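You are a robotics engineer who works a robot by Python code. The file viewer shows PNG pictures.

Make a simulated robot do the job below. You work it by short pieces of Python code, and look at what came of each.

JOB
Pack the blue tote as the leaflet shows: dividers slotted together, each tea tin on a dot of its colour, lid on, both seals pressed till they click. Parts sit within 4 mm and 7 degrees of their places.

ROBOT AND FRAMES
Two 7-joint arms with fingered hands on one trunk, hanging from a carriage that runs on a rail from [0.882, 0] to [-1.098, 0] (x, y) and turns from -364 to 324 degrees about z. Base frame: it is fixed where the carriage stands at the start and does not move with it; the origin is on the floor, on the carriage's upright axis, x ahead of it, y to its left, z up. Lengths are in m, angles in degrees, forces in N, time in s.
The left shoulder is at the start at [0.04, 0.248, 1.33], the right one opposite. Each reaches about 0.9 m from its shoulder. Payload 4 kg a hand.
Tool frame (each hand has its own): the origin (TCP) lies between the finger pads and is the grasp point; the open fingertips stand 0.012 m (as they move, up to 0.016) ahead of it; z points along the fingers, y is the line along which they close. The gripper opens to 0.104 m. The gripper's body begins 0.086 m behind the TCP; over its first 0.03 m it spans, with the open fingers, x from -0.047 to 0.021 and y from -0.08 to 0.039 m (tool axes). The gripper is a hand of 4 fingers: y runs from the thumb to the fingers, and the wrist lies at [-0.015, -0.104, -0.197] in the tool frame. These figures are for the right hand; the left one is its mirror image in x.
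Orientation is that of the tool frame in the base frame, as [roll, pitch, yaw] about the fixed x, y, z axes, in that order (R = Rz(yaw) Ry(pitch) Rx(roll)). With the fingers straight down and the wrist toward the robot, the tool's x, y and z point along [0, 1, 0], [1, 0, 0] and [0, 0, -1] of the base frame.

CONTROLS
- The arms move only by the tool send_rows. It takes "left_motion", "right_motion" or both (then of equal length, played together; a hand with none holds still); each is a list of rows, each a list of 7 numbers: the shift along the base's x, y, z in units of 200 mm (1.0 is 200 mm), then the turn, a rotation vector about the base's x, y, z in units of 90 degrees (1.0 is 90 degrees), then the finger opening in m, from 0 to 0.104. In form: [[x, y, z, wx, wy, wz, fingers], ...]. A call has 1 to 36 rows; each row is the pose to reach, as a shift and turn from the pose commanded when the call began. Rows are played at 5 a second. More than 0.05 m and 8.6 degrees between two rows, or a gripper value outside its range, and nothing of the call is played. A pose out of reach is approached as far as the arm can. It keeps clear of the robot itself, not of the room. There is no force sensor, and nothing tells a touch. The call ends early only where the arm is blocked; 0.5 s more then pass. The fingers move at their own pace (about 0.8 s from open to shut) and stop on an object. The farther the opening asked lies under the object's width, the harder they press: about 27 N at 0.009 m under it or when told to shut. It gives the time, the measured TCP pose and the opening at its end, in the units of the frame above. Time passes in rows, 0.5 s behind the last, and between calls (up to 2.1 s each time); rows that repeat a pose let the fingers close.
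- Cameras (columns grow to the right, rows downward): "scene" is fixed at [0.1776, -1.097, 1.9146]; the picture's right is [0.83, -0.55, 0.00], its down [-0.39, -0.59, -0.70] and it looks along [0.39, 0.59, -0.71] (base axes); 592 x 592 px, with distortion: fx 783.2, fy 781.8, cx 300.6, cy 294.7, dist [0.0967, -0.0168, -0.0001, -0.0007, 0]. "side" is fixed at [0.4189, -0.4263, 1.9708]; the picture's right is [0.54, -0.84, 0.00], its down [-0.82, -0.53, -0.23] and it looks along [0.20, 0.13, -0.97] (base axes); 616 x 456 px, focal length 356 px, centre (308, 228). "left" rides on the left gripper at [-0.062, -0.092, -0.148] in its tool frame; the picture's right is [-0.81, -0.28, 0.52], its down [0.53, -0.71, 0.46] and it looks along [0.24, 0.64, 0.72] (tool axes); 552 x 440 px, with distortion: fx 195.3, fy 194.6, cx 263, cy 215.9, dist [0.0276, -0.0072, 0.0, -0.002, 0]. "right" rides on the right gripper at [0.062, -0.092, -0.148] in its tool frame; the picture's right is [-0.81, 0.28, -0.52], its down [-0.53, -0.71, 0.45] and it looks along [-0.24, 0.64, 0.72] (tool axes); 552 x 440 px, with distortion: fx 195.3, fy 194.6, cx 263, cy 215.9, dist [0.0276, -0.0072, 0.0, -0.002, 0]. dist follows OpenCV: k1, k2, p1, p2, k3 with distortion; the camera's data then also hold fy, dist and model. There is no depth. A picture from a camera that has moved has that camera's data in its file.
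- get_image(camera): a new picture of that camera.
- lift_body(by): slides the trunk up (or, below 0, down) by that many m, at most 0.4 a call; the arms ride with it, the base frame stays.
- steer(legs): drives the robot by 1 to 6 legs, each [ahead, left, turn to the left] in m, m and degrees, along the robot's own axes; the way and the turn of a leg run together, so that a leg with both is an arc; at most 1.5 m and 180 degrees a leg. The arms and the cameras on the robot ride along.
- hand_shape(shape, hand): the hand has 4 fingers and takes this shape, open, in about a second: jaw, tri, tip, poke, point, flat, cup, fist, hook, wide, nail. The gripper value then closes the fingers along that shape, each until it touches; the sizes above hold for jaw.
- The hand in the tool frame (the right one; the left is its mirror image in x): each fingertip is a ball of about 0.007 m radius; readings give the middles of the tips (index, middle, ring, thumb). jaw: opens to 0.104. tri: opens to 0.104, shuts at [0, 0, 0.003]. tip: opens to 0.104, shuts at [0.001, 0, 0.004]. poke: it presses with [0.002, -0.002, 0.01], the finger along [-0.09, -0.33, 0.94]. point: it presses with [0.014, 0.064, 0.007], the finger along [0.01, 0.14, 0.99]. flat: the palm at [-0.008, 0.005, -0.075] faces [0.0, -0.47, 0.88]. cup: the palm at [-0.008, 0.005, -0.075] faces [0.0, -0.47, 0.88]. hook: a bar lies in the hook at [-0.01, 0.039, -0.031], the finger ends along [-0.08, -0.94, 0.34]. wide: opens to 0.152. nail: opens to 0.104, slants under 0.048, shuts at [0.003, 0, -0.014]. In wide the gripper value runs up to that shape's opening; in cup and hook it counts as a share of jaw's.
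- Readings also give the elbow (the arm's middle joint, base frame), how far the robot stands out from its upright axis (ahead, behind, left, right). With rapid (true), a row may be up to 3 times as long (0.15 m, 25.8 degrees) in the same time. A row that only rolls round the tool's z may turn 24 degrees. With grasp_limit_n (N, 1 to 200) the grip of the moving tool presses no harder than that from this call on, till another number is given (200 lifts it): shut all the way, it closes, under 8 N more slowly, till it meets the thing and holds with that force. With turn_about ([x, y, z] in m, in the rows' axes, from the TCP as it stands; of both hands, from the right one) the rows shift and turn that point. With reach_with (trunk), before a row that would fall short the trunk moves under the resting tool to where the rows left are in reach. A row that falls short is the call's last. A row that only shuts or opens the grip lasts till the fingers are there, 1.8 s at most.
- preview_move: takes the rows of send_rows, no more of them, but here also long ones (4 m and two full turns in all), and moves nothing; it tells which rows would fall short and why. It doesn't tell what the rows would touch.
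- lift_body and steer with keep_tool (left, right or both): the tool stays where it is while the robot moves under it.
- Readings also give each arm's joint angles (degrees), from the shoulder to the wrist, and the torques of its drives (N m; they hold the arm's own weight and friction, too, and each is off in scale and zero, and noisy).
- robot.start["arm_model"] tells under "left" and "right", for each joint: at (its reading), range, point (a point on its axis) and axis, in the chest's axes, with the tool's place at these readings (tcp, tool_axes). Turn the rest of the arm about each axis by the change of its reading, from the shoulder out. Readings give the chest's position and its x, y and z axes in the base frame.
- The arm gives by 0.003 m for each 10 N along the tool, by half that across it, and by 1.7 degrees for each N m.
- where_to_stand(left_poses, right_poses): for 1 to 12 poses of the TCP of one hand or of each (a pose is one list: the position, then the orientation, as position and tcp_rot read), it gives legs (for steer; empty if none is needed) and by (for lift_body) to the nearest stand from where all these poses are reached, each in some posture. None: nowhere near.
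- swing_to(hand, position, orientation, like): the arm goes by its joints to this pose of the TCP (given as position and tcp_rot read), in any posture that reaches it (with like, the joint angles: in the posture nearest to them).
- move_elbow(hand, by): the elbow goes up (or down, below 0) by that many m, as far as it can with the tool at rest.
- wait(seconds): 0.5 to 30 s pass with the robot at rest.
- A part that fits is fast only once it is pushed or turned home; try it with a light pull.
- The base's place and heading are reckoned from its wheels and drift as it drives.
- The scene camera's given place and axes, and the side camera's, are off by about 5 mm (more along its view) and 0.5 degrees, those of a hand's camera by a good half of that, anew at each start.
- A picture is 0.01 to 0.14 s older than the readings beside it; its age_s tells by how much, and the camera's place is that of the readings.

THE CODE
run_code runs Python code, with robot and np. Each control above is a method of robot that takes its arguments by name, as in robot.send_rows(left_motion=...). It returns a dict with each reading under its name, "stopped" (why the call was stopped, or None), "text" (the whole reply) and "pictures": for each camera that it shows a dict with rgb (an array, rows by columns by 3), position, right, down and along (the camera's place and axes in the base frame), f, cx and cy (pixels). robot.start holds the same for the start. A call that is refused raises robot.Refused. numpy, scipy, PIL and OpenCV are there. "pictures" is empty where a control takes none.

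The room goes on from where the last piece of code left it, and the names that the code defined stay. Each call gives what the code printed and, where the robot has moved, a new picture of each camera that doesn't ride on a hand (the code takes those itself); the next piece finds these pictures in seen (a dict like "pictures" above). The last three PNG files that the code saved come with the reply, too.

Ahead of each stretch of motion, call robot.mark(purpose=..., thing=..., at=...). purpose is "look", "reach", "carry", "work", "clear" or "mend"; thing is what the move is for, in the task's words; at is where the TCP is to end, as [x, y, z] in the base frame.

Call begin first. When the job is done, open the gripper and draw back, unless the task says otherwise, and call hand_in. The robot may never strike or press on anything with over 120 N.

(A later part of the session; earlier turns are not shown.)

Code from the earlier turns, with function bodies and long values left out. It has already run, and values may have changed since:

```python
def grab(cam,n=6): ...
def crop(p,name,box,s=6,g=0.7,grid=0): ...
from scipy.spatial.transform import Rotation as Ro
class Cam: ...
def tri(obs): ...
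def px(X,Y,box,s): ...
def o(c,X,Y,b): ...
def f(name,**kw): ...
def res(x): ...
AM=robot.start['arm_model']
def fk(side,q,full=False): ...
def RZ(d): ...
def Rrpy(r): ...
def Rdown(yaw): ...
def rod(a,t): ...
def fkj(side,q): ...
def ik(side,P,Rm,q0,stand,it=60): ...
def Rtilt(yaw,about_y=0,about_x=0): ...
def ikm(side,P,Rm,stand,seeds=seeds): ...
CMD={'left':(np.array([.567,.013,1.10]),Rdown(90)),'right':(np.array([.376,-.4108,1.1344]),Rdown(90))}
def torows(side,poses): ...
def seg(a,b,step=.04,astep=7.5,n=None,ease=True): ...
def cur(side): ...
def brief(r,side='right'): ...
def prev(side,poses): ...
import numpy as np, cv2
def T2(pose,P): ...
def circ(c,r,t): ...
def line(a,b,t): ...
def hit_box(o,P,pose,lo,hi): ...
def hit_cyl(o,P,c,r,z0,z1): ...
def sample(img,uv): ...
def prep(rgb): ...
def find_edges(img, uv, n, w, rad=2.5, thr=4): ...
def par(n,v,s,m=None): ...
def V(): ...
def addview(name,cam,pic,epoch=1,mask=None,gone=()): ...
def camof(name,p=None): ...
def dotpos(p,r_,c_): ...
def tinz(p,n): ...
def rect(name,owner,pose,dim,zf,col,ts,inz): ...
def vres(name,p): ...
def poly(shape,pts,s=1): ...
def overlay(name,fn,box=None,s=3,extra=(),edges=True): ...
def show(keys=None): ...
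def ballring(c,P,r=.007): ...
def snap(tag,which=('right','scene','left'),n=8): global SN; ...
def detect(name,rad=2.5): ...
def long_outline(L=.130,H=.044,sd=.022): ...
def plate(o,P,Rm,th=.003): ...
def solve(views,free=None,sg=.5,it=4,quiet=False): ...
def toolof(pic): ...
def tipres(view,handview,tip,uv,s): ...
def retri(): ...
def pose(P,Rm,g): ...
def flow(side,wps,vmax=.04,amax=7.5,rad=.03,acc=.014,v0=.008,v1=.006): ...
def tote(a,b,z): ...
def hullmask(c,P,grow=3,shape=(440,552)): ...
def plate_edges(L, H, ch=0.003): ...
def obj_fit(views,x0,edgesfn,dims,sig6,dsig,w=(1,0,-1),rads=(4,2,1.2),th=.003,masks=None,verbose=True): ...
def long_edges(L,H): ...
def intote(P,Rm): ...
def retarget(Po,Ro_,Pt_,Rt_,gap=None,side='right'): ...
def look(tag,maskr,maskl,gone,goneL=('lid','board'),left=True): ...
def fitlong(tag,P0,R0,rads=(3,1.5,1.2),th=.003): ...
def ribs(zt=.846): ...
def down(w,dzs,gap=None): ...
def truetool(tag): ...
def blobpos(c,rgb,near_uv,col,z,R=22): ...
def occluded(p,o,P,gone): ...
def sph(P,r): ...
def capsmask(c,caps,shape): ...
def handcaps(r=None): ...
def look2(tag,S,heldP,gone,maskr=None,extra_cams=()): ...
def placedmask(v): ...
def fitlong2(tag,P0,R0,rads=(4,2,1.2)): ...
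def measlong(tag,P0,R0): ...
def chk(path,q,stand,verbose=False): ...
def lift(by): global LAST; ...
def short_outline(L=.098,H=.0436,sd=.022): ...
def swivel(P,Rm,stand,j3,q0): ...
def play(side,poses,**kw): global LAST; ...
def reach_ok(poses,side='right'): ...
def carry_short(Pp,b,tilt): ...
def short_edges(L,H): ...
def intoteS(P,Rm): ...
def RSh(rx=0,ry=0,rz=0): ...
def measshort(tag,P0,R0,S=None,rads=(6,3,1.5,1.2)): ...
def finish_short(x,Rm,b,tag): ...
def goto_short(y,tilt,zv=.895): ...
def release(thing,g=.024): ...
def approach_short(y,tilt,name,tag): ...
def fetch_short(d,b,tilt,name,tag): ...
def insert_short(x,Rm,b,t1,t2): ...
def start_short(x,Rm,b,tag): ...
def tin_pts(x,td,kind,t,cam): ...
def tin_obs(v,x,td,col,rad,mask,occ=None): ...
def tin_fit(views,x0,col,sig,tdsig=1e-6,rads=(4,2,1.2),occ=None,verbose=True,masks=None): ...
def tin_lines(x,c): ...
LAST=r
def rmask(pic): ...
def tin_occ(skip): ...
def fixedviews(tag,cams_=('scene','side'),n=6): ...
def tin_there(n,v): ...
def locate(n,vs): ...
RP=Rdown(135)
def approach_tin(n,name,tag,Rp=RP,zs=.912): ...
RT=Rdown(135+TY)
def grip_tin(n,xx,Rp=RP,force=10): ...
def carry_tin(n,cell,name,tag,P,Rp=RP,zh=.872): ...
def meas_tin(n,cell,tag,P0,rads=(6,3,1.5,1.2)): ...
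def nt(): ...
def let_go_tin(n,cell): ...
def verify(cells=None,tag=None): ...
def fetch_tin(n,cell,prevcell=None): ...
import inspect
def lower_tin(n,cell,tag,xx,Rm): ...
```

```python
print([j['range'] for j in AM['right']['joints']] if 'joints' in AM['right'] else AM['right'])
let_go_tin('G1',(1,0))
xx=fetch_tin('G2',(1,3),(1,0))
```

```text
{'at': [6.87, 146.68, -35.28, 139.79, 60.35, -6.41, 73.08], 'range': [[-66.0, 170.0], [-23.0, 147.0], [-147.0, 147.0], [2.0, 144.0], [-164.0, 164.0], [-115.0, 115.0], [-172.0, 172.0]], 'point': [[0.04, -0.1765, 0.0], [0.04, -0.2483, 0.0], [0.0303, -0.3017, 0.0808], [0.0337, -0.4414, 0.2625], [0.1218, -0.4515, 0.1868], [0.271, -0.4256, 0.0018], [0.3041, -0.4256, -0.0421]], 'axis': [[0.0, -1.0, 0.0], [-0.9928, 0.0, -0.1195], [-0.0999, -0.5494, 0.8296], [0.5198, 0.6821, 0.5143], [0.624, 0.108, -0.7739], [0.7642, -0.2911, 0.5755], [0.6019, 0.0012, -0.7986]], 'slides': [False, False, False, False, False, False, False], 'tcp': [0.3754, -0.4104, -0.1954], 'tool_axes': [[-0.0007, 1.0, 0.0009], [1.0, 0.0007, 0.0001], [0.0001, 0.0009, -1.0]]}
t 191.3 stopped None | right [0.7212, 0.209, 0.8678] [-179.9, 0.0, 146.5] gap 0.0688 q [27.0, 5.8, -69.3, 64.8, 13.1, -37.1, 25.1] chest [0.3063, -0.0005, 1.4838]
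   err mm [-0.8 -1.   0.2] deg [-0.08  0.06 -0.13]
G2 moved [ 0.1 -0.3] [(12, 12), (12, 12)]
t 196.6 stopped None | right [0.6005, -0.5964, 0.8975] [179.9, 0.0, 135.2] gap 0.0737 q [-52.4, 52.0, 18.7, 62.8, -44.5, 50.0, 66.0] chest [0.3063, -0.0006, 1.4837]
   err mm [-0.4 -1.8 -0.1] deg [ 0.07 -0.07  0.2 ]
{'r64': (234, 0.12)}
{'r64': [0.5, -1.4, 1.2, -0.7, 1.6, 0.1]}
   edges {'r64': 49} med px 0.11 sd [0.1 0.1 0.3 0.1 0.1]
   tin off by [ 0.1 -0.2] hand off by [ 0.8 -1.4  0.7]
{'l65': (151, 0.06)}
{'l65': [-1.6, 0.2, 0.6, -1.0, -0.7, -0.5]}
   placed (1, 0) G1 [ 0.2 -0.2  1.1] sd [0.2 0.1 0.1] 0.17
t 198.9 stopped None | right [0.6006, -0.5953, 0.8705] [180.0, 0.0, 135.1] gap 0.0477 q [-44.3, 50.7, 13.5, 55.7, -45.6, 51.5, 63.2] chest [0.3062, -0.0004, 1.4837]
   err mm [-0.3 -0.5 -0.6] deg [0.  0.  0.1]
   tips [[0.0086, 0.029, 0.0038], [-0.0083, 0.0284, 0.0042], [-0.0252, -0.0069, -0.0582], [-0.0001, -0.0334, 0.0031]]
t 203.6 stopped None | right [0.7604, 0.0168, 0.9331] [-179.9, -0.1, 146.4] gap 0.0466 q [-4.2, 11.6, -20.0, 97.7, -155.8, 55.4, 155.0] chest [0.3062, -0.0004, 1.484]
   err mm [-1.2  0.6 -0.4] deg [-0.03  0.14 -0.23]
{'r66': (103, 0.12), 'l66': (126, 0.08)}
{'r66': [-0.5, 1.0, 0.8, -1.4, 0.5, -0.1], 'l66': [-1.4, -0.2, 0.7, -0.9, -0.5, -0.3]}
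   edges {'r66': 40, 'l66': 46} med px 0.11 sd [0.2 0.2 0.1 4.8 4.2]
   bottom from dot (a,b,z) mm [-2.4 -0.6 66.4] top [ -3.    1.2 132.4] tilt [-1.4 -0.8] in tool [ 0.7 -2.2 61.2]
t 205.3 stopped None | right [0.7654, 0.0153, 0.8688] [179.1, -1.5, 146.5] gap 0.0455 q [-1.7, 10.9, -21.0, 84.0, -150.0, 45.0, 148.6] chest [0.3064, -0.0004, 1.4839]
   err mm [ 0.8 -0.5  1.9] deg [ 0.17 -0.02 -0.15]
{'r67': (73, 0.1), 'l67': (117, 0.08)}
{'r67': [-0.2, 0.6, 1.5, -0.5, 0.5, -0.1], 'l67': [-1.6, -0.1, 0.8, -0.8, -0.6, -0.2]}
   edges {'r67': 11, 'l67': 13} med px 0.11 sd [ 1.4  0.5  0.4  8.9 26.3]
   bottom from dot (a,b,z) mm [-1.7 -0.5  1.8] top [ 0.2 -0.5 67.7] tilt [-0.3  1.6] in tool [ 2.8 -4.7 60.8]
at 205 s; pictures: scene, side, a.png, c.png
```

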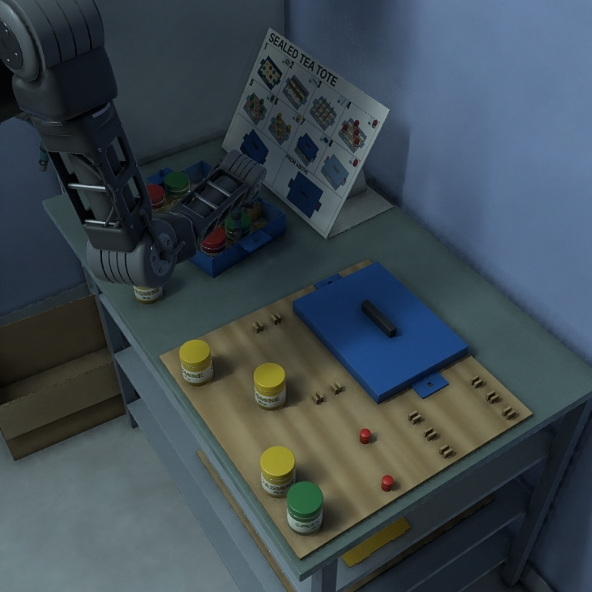

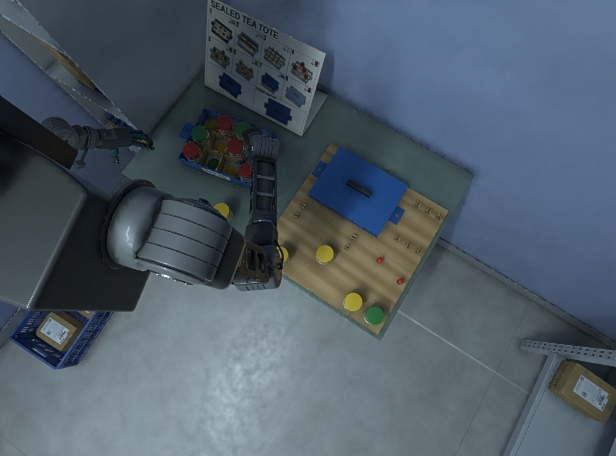

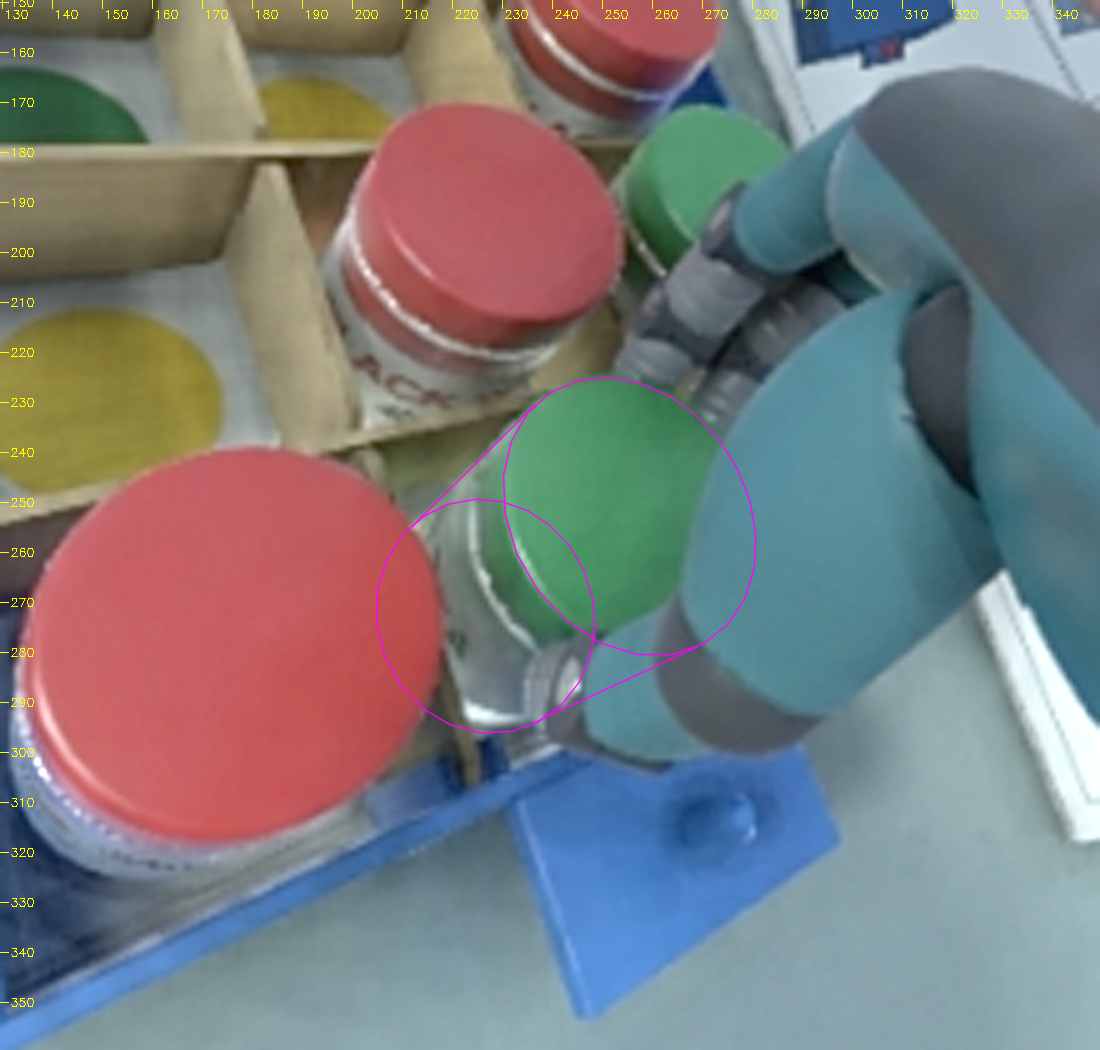

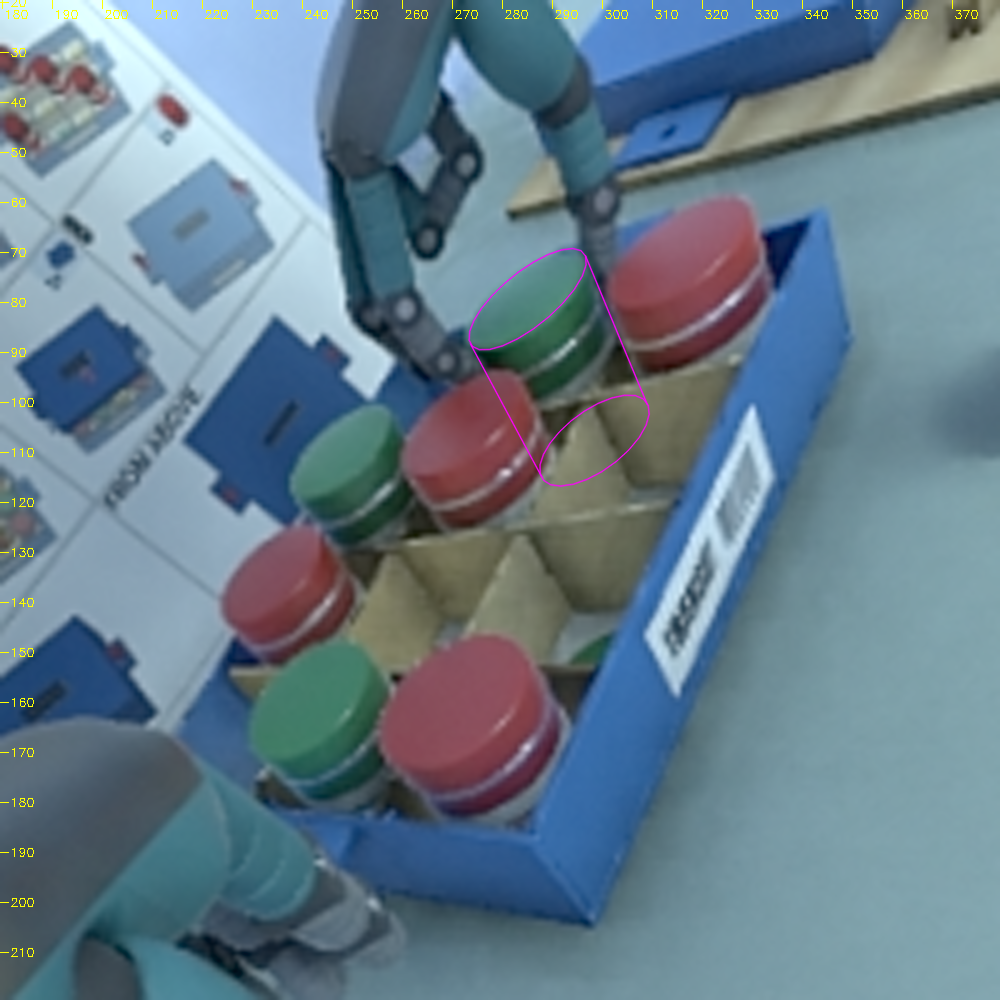

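```python
def trip(n,cell,start=None):
    P,Rc,g0=start or cur('right'); xy=V()[n]; top=tinz(V(),n)+.066; D=dotpos(V(),*cell)
    return [pose(np.r_[P[:2],.915],Rc,.07),pose([*xy,.915],RP,.07),pose([*xy,top-.0045],RP,.07),pose([*xy,.955],RP,0),pose([*D[:2],.955],RT,0),pose([*D[:2],.867],RT,0)]
t1=trip('G3',(0,1))
r=robot.preview_move(right_motion=torows('right',t1)); print(r['text']); print([k for k in r.keys()])
```

```text
right hand would fall short: row 5, 6 (row 5: joint 5 at its end (1 is at the shoulder); short by 0.159 m and 2.0 degrees; another posture of the arm reaches the last pose; with reach_with the robot looks for a place from which the rows are in reach)
right fingertips at the last pose, as now bent (base frame): [[0.679, 0.161, 0.863], [0.693, 0.15, 0.863], [0.689, 0.115, 0.933], [0.652, 0.104, 0.864]]
['stopped', 'text', 'right hand would fall short', 'right fingertips at the last pose, as now bent (base frame)', 'pictures']
at 205 s; pictures: scene, side
```

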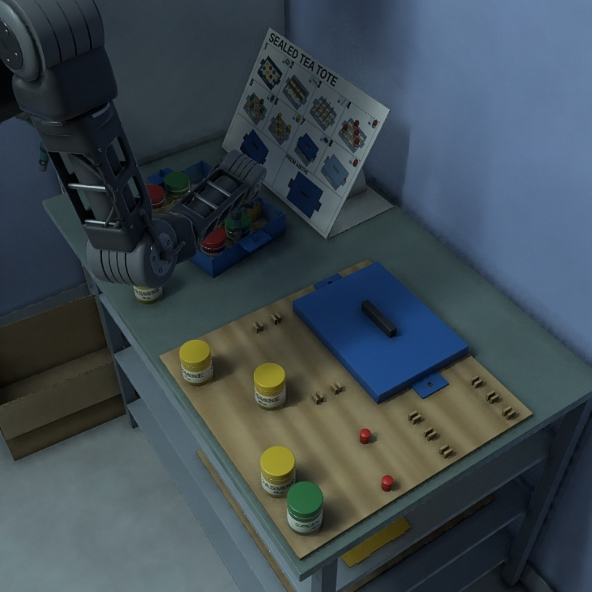

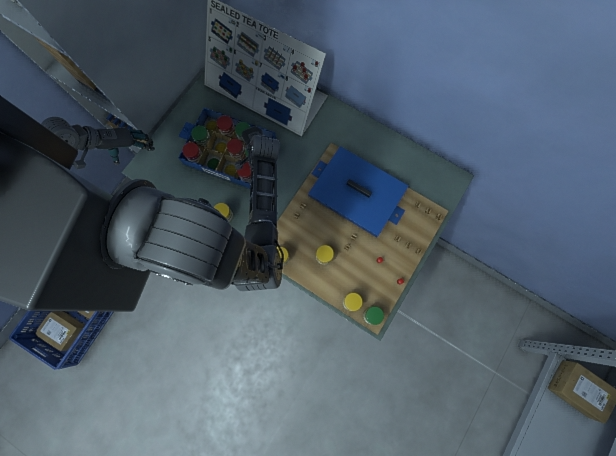

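```python
STD=(0.3063,15.0,1.484)
def fkb(q,stand=STD,side='right'):
    p,Rr,J,pts=fkj(side,q); Rc=RZ(stand[1]); o=np.array([stand[0],0,stand[2]])
    return Rc@p+o,Rc@Rr,np.array(pts)@Rc.T+o
qnow=np.array(LAST['right_joint_angles'] if 'right_joint_angles' in LAST else 0); print([k for k in LAST.keys()])
```

```text
['stopped', 'text', 'time_s', 'left_position', 'left_tcp_rot', 'left_finger_gap', 'left_shape', 'left_fingertips', 'left_joint angles', 'left_joint torques', 'left_elbow', 'right_position', 'right_tcp_rot', 'right_finger_gap', 'right_shape', 'right_fingertips', 'right_joint angles', 'right_joint torques', 'right_elbow', "right joints allow a turn about the tool's z of", 'trunk travel left (down, up)', 'robot x, y, heading', 'stands out', 'chest position', 'chest axes', 'pictures']
at 205 s; pictures: none, as the robot has not moved
```

```python
qnow=np.array(LAST['right_joint angles']); print(qnow,fkb(qnow)[0],LAST['right_position'])
Pc,Rc_,_=cur('right')
for z0,z1 in [(.95,.95),(.97,.96)]:
    qa,e,m=ik('right',np.r_[Pc[:2],z0],Rc_,qnow,STD,9); print('a',np.round(qa),e,m)
    qb,e,m=ik('right',[*V()['G3'],z1],RP,[-55,30,33,90,100,-52,-96],STD,9); print('b',np.round(qb),e,m)
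    for t in np.linspace(0,1,11):
        p,Rr,pts=fkb(qa+(qb-qa)*t); print(round(t,1),np.round(p,3),'tilt',round(np.degrees(np.arccos(-Rr[2,2]))),'low',np.round(min((p+Rr@c_)[2] for c_ in [(0,.05,.01),(0,-.05,.01),(.062,-.092,-.148),(-.03,0,-.05)]),3),'elbow',np.round(pts[3],2))
```

```text
[  -1.7   10.9  -21.    84.  -150.    45.   148.6] [0.765  0.0153 0.868 ] [0.7654, 0.0153, 0.8688]
a [  -4.   12.  -19.  100. -153.   58.  155.] 2.6139215979684565e-13 10.785890445272486
b [ -59.   31.   46.   78.  109.  -64. -105.] 2.2973337601263063e-13 6.643119368159105
0.0 [0.765 0.016 0.95 ] tilt 2 low 0.939 elbow [ 0.43 -0.28  1.16]
0.1 [0.766 0.007 0.95 ] tilt 17 low 0.926 elbow [ 0.41 -0.31  1.17]
0.2 [ 0.796 -0.041  0.957] tilt 30 low 0.923 elbow [ 0.38 -0.33  1.17]
0.3 [ 0.829 -0.139  0.952] tilt 37 low 0.915 elbow [ 0.36 -0.35  1.18]
0.4 [ 0.834 -0.271  0.928] tilt 36 low 0.893 elbow [ 0.34 -0.37  1.2 ]
0.5 [ 0.791 -0.408  0.892] tilt 31 low 0.866 elbow [ 0.32 -0.39  1.21]
0.6 [ 0.71  -0.516  0.86 ] tilt 28 low 0.848 elbow [ 0.3  -0.4   1.23]
0.7 [ 0.618 -0.578  0.845] tilt 27 low 0.824 elbow [ 0.28 -0.42  1.25]
0.8 [ 0.547 -0.6    0.854] tilt 25 low 0.826 elbow [ 0.27 -0.44  1.28]
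0.9 [ 0.515 -0.599  0.888] tilt 17 low 0.864 elbow [ 0.25 -0.45  1.3 ]
Traceback (most recent call last):
  File "code74", line 7, in <module>
    p,Rr,pts=fkb(qa+(qb-qa)*t); print(round(t,1),np.round(p,3),'tilt',round(np.degrees(np.arccos(-Rr[2,2]))),'low',np.round(min((p+Rr@c_)[2] for c_ in [(0,.05,.01),(0,-.05,.01),(.062,-.092,-.148),(-.03,0,-.05)]),3),'elbow',np.round(pts[3],2))
                                                                      ~~~~~^^^^^^^^^^^^^^^^^^^^^^^^^^^^^^^^^
ValueError: cannot convert float NaN to integer
at 205 s; pictures: none, as the robot has not moved
```

```python
G3=V()['G3']
def swingchk(qa,qb):
    lo=9; dev=0; Pa=fkb(qa)[0]; Pb=fkb(qb)[0]; tl_=0; lz=9
    for t in np.linspace(0,1,21):
        p,Rr,pts=fkb(qa+(qb-qa)*t); lz=min(lz,p[2]); lo=min(lo,min((p+Rr@c_)[2] for c_ in [(0,.05,.01),(0,-.05,.01),(.062,-.092,-.148),(-.03,0,-.05)]))
        u=np.clip((p-Pa)@(Pb-Pa)/((Pb-Pa)@(Pb-Pa)+1e-9),0,1); dev=max(dev,np.linalg.norm(p-Pa-u*(Pb-Pa))); tl_=max(tl_,np.degrees(np.arccos(np.clip(-Rr[2,2],-1,1))))
    return round(min(Pa[2],Pb[2])-lz,3),round(lo,3),round(dev,3),round(tl_)
for fa in (0,.2,.4):
  for fb in (.4,.6,.8,1):
    if fb<=fa: continue
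    A_=np.r_[Pc[:2]+(G3-Pc[:2])*fa,.97]; B_=np.r_[Pc[:2]+(G3-Pc[:2])*fb,.96]
    qa=qnow.copy()
    for t in np.linspace(0,1,6): qa,e,m=ik('right',Pc+(A_-Pc)*t,RT,qa,STD,10)
    for sd_ in ([-55,30,33,90,100,-52,-96],[-25,20,0,100,50,-50,-50]):
        qb,e,mb=ik('right',B_,RP,sd_,STD,9)
        print(fa,fb,np.round(qa),np.round(qb),round(mb),swingchk(qa,qb))
```

```text
0 0.4 [  -5.    8.  -16.  103. -157.   63.  153.] [-43.  29.   9. 120.  47. -45. -32.] 23 (np.float64(0.0), np.float64(0.949), np.float64(0.172), 53)
0 0.4 [  -5.    8.  -16.  103. -157.   63.  153.] [-41.  21.  12. 120.  47. -50. -39.] 24 (np.float64(0.001), np.float64(0.948), np.float64(0.188), 55)
0 0.6 [  -5.    8.  -16.  103. -157.   63.  153.] [-60.  32.  25. 116.  76. -39. -58.] 6 (np.float64(0.013), np.float64(0.935), np.float64(0.15), 49)
0 0.6 [  -5.    8.  -16.  103. -157.   63.  153.] [-57.  27.  27. 116.  74. -44. -60.] 9 (np.float64(0.015), np.float64(0.933), np.float64(0.163), 50)
0 0.8 [  -5.    8.  -16.  103. -157.   63.  153.] [-63.  27.  39. 102.  97. -51. -85.] 3 (np.float64(0.054), np.float64(0.893), np.float64(0.163), 45)
0 0.8 [  -5.    8.  -16.  103. -157.   63.  153.] [-63.  28.  39. 102.  98. -50. -85.] 3 (np.float64(0.054), np.float64(0.893), np.float64(0.161), 45)
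0 1 [  -5.    8.  -16.  103. -157.   63.  153.] [ -61.   31.   47.   80.  109.  -64. -104.] 5 (np.float64(0.103), np.float64(0.833), np.float64(0.188), 40)
0 1 [  -5.    8.  -16.  103. -157.   63.  153.] [ -62.   31.   47.   80.  110.  -63. -104.] 4 (np.float64(0.104), np.float64(0.833), np.float64(0.186), 40)
0.2 0.4 [ -22.   19.   -4.  116. -144.   60.  145.] [-43.  29.   9. 120.  47. -45. -32.] 23 (np.float64(0.0), np.float64(0.95), np.float64(0.179), 52)
0.2 0.4 [ -22.   19.   -4.  116. -144.   60.  145.] [-41.  21.  12. 120.  47. -50. -39.] 24 (np.float64(-0.0), np.float64(0.95), np.float64(0.194), 53)
0.2 0.6 [ -22.   19.   -4.  116. -144.   60.  145.] [-60.  32.  25. 116.  76. -39. -58.] 6 (np.float64(0.005), np.float64(0.945), np.float64(0.162), 48)
0.2 0.6 [ -22.   19.   -4.  116. -144.   60.  145.] [-57.  27.  27. 116.  74. -44. -60.] 9 (np.float64(0.006), np.float64(0.943), np.float64(0.175), 49)
0.2 0.8 [ -22.   19.   -4.  116. -144.   60.  145.] [-63.  27.  39. 102.  97. -51. -85.] 3 (np.float64(0.034), np.float64(0.91), np.float64(0.173), 45)
0.2 0.8 [ -22.   19.   -4.  116. -144.   60.  145.] [-63.  28.  39. 102.  98. -50. -85.] 3 (np.float64(0.034), np.float64(0.91), np.float64(0.172), 45)
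0.2 1 [ -22.   19.   -4.  116. -144.   60.  145.] [ -61.   31.   47.   80.  109.  -64. -104.] 5 (np.float64(0.069), np.float64(0.865), np.float64(0.19), 41)
0.2 1 [ -22.   19.   -4.  116. -144.   60.  145.] [ -62.   31.   47.   80.  110.  -63. -104.] 4 (np.float64(0.07), np.float64(0.864), np.float64(0.187), 41)
0.4 0.6 [ -41.   30.   11.  120. -123.   51.  133.] [-60.  32.  25. 116.  76. -39. -58.] 6 (np.float64(0.003), np.float64(0.946), np.float64(0.164), 43)
0.4 0.6 [ -41.   30.   11.  120. -123.   51.  133.] [-57.  27.  27. 116.  74. -44. -60.] 9 (np.float64(0.004), np.float64(0.945), np.float64(0.176), 44)
0.4 0.8 [ -41.   30.   11.  120. -123.   51.  133.] [-63.  27.  39. 102.  97. -51. -85.] 3 (np.float64(0.021), np.float64(0.921), np.float64(0.18), 42)
0.4 0.8 [ -41.   30.   11.  120. -123.   51.  133.] [-63.  28.  39. 102.  98. -50. -85.] 3 (np.float64(0.021), np.float64(0.921), np.float64(0.179), 42)
0.4 1 [ -41.   30.   11.  120. -123.   51.  133.] [ -61.   31.   47.   80.  109.  -64. -104.] 5 (np.float64(0.044), np.float64(0.888), np.float64(0.198), 40)
0.4 1 [ -41.   30.   11.  120. -123.   51.  133.] [ -62.   31.   47.   80.  110.  -63. -104.] 4 (np.float64(0.045), np.float64(0.888), np.float64(0.195), 40)
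at 205 s; pictures: none, as the robot has not moved
```

```python
B_=np.r_[Pc[:2]+(G3-Pc[:2])*.6,.955]
qb,e,mb=ik('right',B_,RP,[-52,25,25,115,70,-48,-60],STD,9); print(np.round(qb),mb)
qa,e,m=ik('right',np.r_[Pc[:2],.96],Rc_,qnow,STD,9); print(swingchk(qa,qb))
for t in np.linspace(0,1,7): print(np.round(fkb(qa+(qb-qa)*t)[0],3))
let_go_tin('G2',(1,3))
robot.mark(purpose='reach',thing='green tea tin',at=[*map(float,G3),.871])
P,Rc,g0=cur('right')
play('right',flow('right',[(np.r_[P[:2],.96],Rc,g0)],v1=.015))
def rpy(Rm): return list(map(float,Ro.from_matrix(Rm).as_euler('xyz',degrees=True)))
r=robot.swing_to(hand='right',position=list(map(float,B_)),orientation=rpy(RP),like=list(map(float,qb))); LAST=r; brief(r,'right'); print(r['text'][:300])
CMD['right']=(B_.copy(),RP.copy())
```

```text
[-54.  23.  28. 115.  72. -48. -62.] 11.877318815182129
(np.float64(0.017), np.float64(0.926), np.float64(0.172), 49)
[0.765 0.016 0.96 ]
[0.77  0.027 1.007]
[ 0.818 -0.048  1.052]
[ 0.843 -0.187  1.041]
[ 0.798 -0.313  0.984]
[ 0.705 -0.366  0.94 ]
[ 0.62  -0.35   0.955]
t 206.6 stopped None | right [0.7643, 0.0161, 0.8672] [179.4, -1.4, 146.5] gap 0.0682 q [-1.8, 10.9, -21.0, 83.9, -150.0, 44.9, 148.6] chest [0.3063, -0.0005, 1.4838]
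   err mm [-0.3  0.3  0.3] deg [-0.14  0.06 -0.14]
t 207.8 stopped None | right [0.7653, 0.0147, 0.96] [179.2, -1.3, 146.7] gap 0.0682 q [-3.9, 12.9, -19.1, 101.6, -153.5, 58.9, 156.0] chest [0.3063, -0.0006, 1.4837]
   err mm [ 0.7 -1.1  0. ] deg [-0.03 -0.13  0.06]
t 213.5 stopped None | right [0.6186, -0.3514, 0.9533] [179.7, -0.1, 135.0] gap 0.0682 q [-54.7, 23.7, 27.6, 114.6, 73.0, -47.0, -62.1] chest [0.3063, -0.0004, 1.4838]
time_s: 213.5
left_position: [0.5357, 0.3162, 0.911]
left_tcp_rot: [-179.9, -0.2, 60.1]
left_finger_gap: 0.1036
left_shape: jaw
left_fingertips: [[-0.0064, 0.058, 0.0027], [0.011, 0.0588, 0.0038], [0.0277, 0.0597, -0.0003], [-0.0007, -0.0584, 0.0016]]
left_joint angles: [-26.7, 47.8, -20.1, 111.3, 4
at 214 s; pictures: scene, side
```

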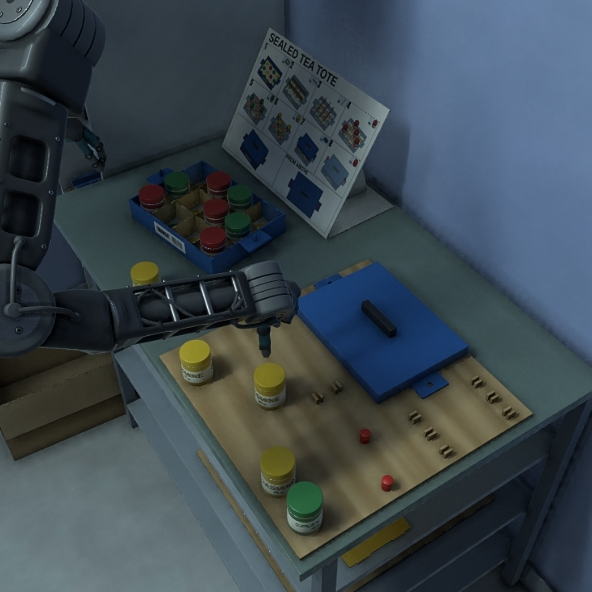

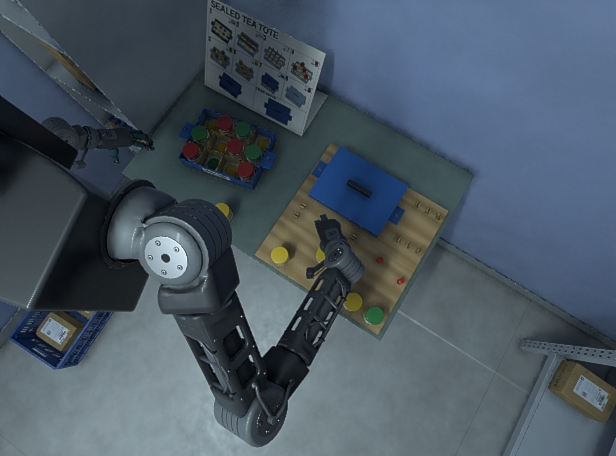

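```python
t1=trip('G3',(0,1))[1:]
assert reach_ok(t1)
xx=fetch_tin('G3',(0,1),(1,3))
```

```text
G3 moved [ 0.  -0.1] [(12, 12), (12, 12)]
t 215.8 stopped None | right [0.524, -0.5941, 0.8972] [179.7, 0.0, 134.9] gap 0.0721 q [-46.6, 27.9, 46.4, 67.1, 99.2, -68.4, -109.6] chest [0.3062, 0.0003, 1.4818]
   err mm [ 1.1  0.5 -0.4] deg [ 0.21 -0.21 -0.1 ]
{'r69': (218, 0.12)}
{'r69': [-0.1, 0.4, 0.7, -1.0, 1.0, -1.7]}
   edges {'r69': 69} med px 0.11 sd [0.1 0.1 0.3 0.1 0.1]
   tin off by [ 0.2 -0.3] hand off by [ 1.5 -0.6 -0.6]
{'l70': (146, 0.07)}
{'l70': [-1.6, 0.1, 0.6, -0.9, -0.7, -0.4]}
   placed (1, 3) G2 [ 1.1 -0.9  1. ] sd [0.1 0.1 0.1] 0.12
t 218.3 stopped None | right [0.523, -0.594, 0.8712] [179.8, 0.0, 134.9] gap 0.046 q [-42.5, 28.5, 44.5, 60.7, 98.6, -67.9, -113.3] chest [0.3062, 0.0003, 1.4818]
   err mm [-0.1  0.9  0.1] deg [ 0.14 -0.14 -0.1 ]
   tips [[0.0086, 0.0284, 0.0041], [-0.0091, 0.0271, 0.0042], [-0.0251, -0.007, -0.0599], [0.0001, -0.0341, 0.0034]]
t 223.4 stopped None | right [0.6702, 0.1319, 0.9335] [179.7, 0.1, 146.6] gap 0.045 q [1.0, 12.1, -45.1, 97.6, 6.0, -52.7, 5.3] chest [0.3068, 0.0003, 1.4851]
   err mm [-0.1 -0.4  0. ] deg [ 0.2  -0.25 -0.03]
Traceback (most recent call last):
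  File "code77", line 3, in <module>
    xx=fetch_tin('G3',(0,1),(1,3))
  File "code64", line 23, in fetch_tin
    xx,Rm,med=carry_tin(n,cell,CN[n[0]],nt(),P)
              ~~~~~~~~~^^^^^^^^^^^^^^^^^^^^^^^^
  File "code62", line 14, in carry_tin
    r=play('right',path); assert .045<r['right_finger_gap']<.058
                                 ^^^^^^^^^^^^^^^^^^^^^^^^^^^^^^^
AssertionError
at 223 s; pictures: scene, side, a.png
```

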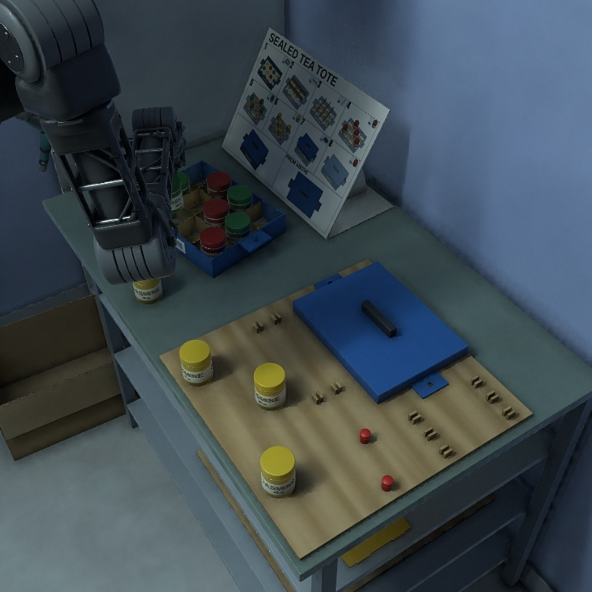

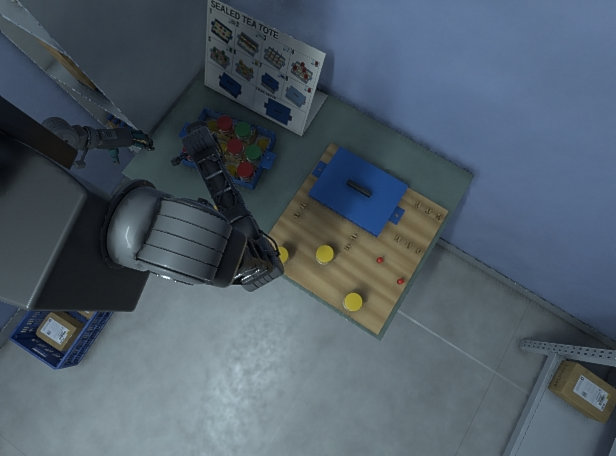

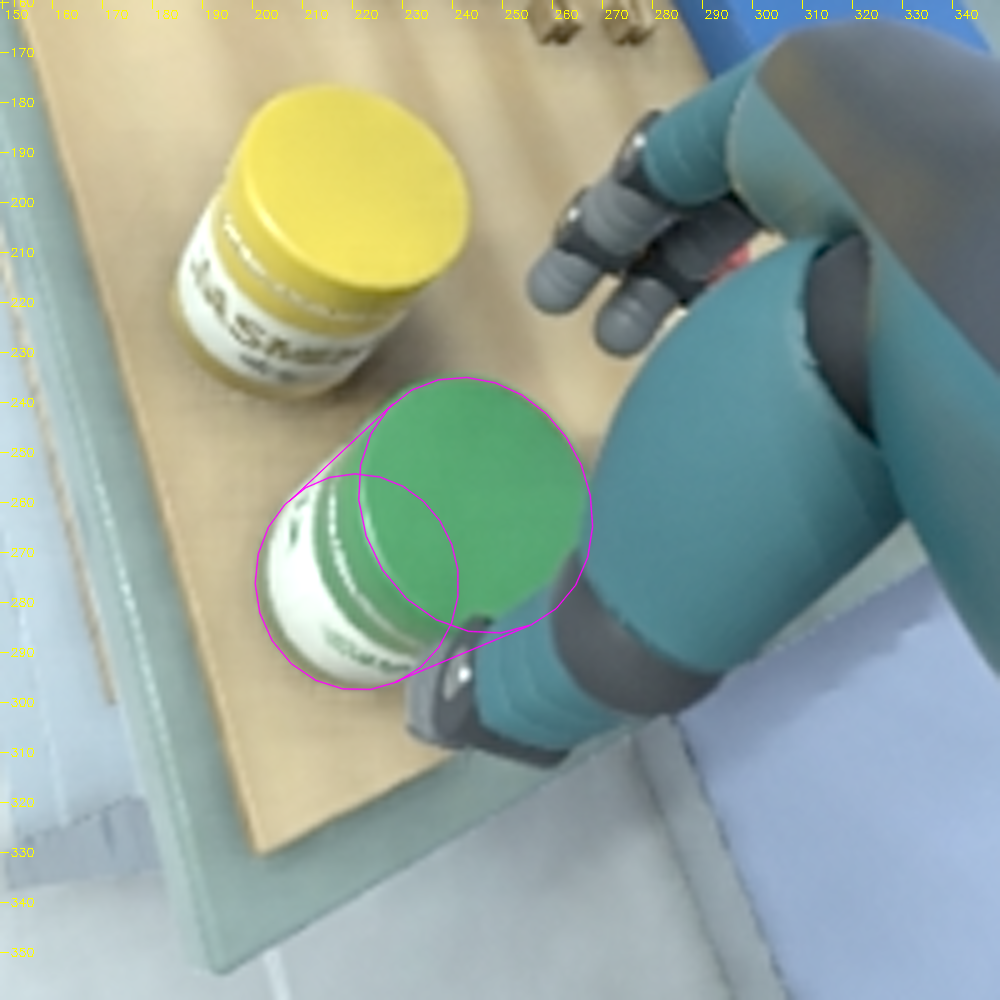

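```python
D=dotpos(V(),0,1); print(LAST['right_fingertips'])
xx,Rm,med=meas_tin('G3',(0,1),nt(),np.r_[D[:2],.872])
```

```text
[[0.0092, 0.0275, 0.0047], [-0.0091, 0.0271, 0.0042], [-0.0255, -0.0046, -0.0658], [-0.0005, -0.0347, 0.0025]]
{'r72': (98, 0.12), 'l72': (123, 0.07)}
{'r72': [-0.1, -0.2, 0.9, 0.2, 0.0, -0.0], 'l72': [-1.3, -0.2, 0.8, -0.7, -0.6, -0.3]}
   edges {'r72': 48, 'l72': 63} med px 0.11 sd [0.1 0.2 0.1 3.6 3. ]
   bottom from dot (a,b,z) mm [-1.5 -1.4 66.7] top [ -2.2  -0.1 132.7] tilt [-1.  -0.8] in tool [ 0.7 -2.6 61.6]
at 223 s; pictures: a.png, c.png
```

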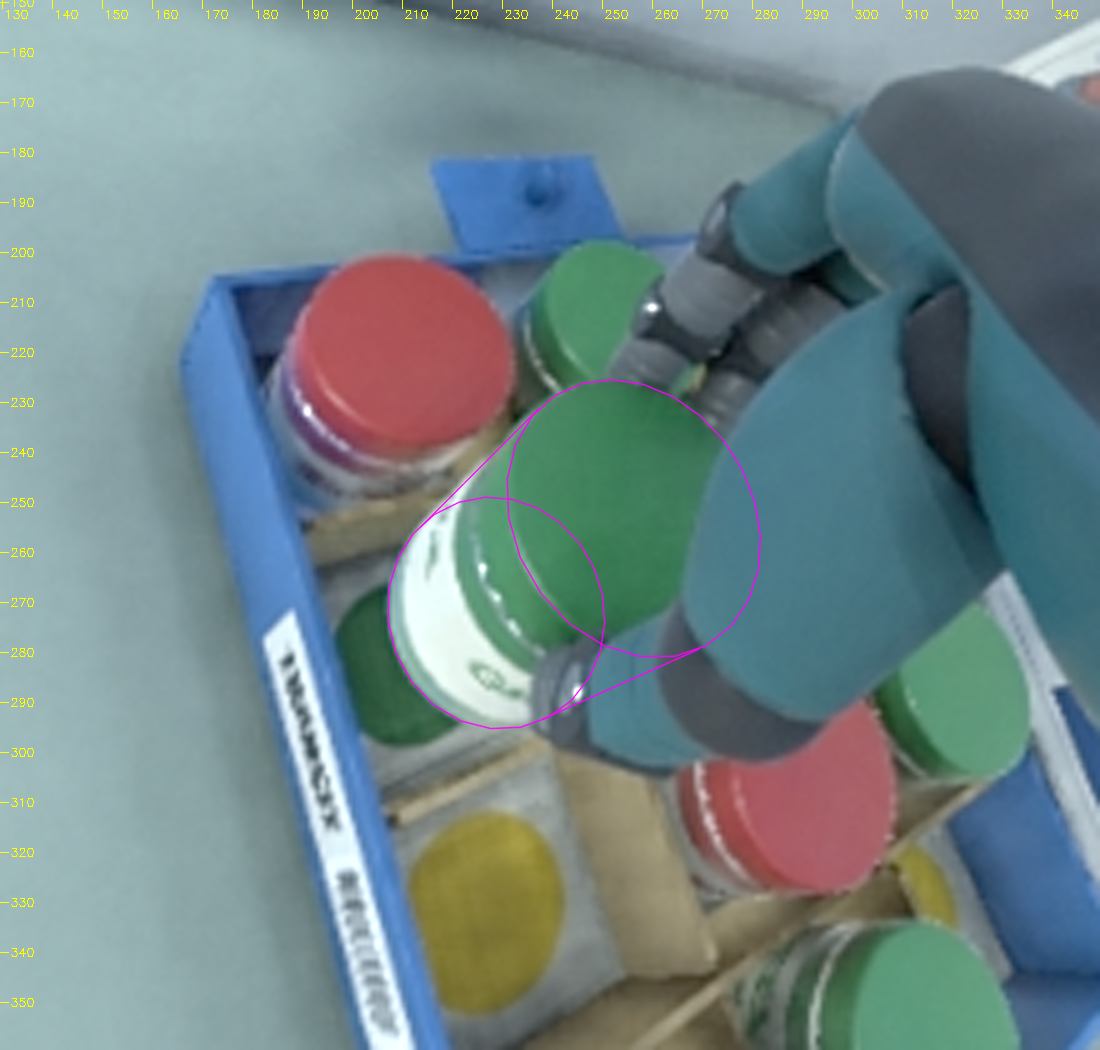

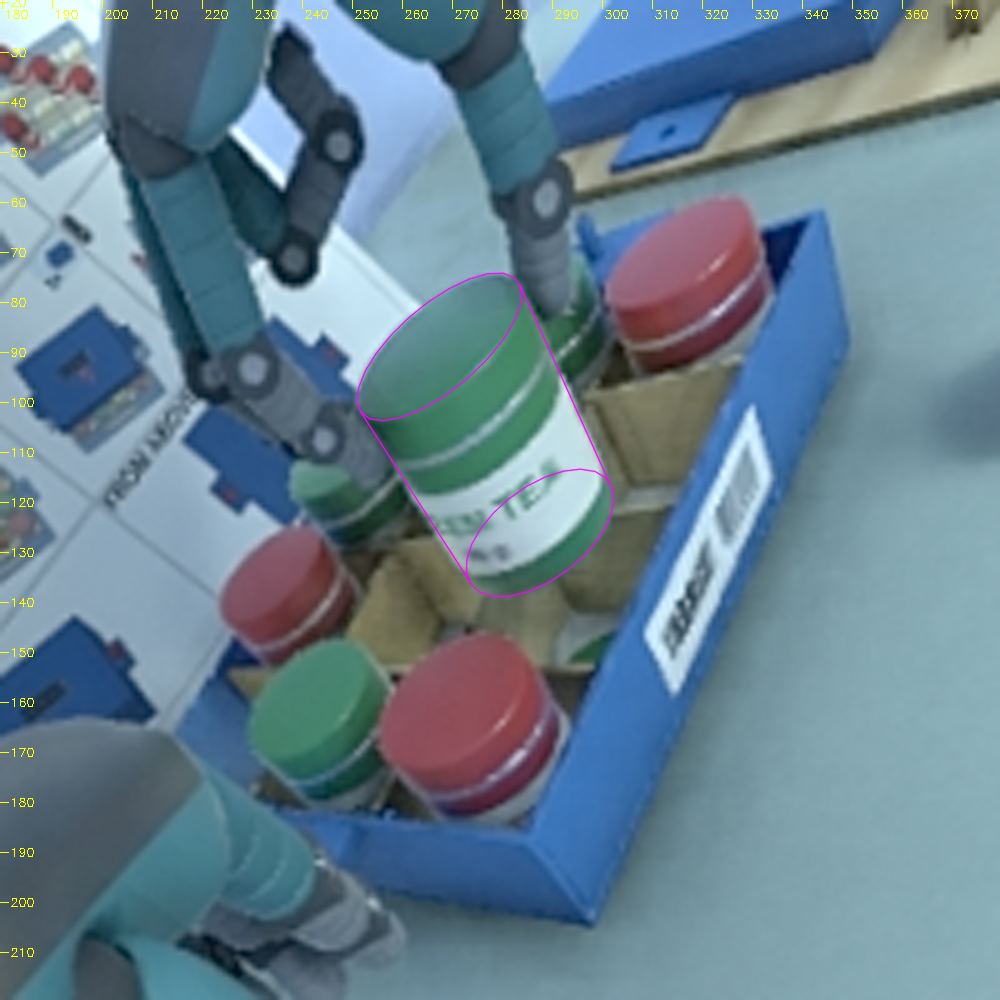

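```python
xx,Rm,med=lower_tin('G3',(0,1),nt(),xx,Rm)
for f in ('grip_tin','carry_tin'): exec(inspect.getsource(globals()[f]).replace('.045<','.043<'))
order=[('Y0',(2,0)),('Y1',(1,1)),('Y2',(0,2)),('Y3',(2,3))]
tt_=[]; st_=None
for n_,c_ in order[:3]:
    t1=trip(n_,c_,st_); tt_+=t1; st_=t1[-1]
print(reach_ok(tt_))
```

```text
t 225.1 stopped None | right [0.6717, 0.1326, 0.8683] [179.6, 0.1, 146.6] gap 0.045 q [2.1, 9.7, -45.8, 84.4, 5.7, -41.8, 4.4] chest [0.3069, 0.0002, 1.4851]
   err mm [-0.4 -0.5  1.7] deg [ 0.28 -0.3  -0.03]
{'r73': (65, 0.06), 'l73': (102, 0.06)}
{'r73': [0.1, 0.3, 1.1, -0.1, 0.1, 0.2], 'l73': [-1.4, 0.1, 0.6, -0.7, -0.7, -0.3]}
   edges {'r73': 25, 'l73': 33} med px 0.13 sd [0.4 0.3 0.2 6.7 8.3]
   bottom from dot (a,b,z) mm [-1.2 -1.7  1. ] top [-0.3  0.8 66.9] tilt [-2.3  0.4] in tool [ 1.3 -4.5 61.5]
right hand would fall short: row 17, 18 (row 17: joint 5, 7 at its end (1 is at the shoulder); short by 0.026 m and 1.0 degrees; another posture of the arm reaches the last pose; with reach_with the robot looks for a place from which the rows are in reach)
False
at 225 s; pictures: scene, side, a.png, c.png
```

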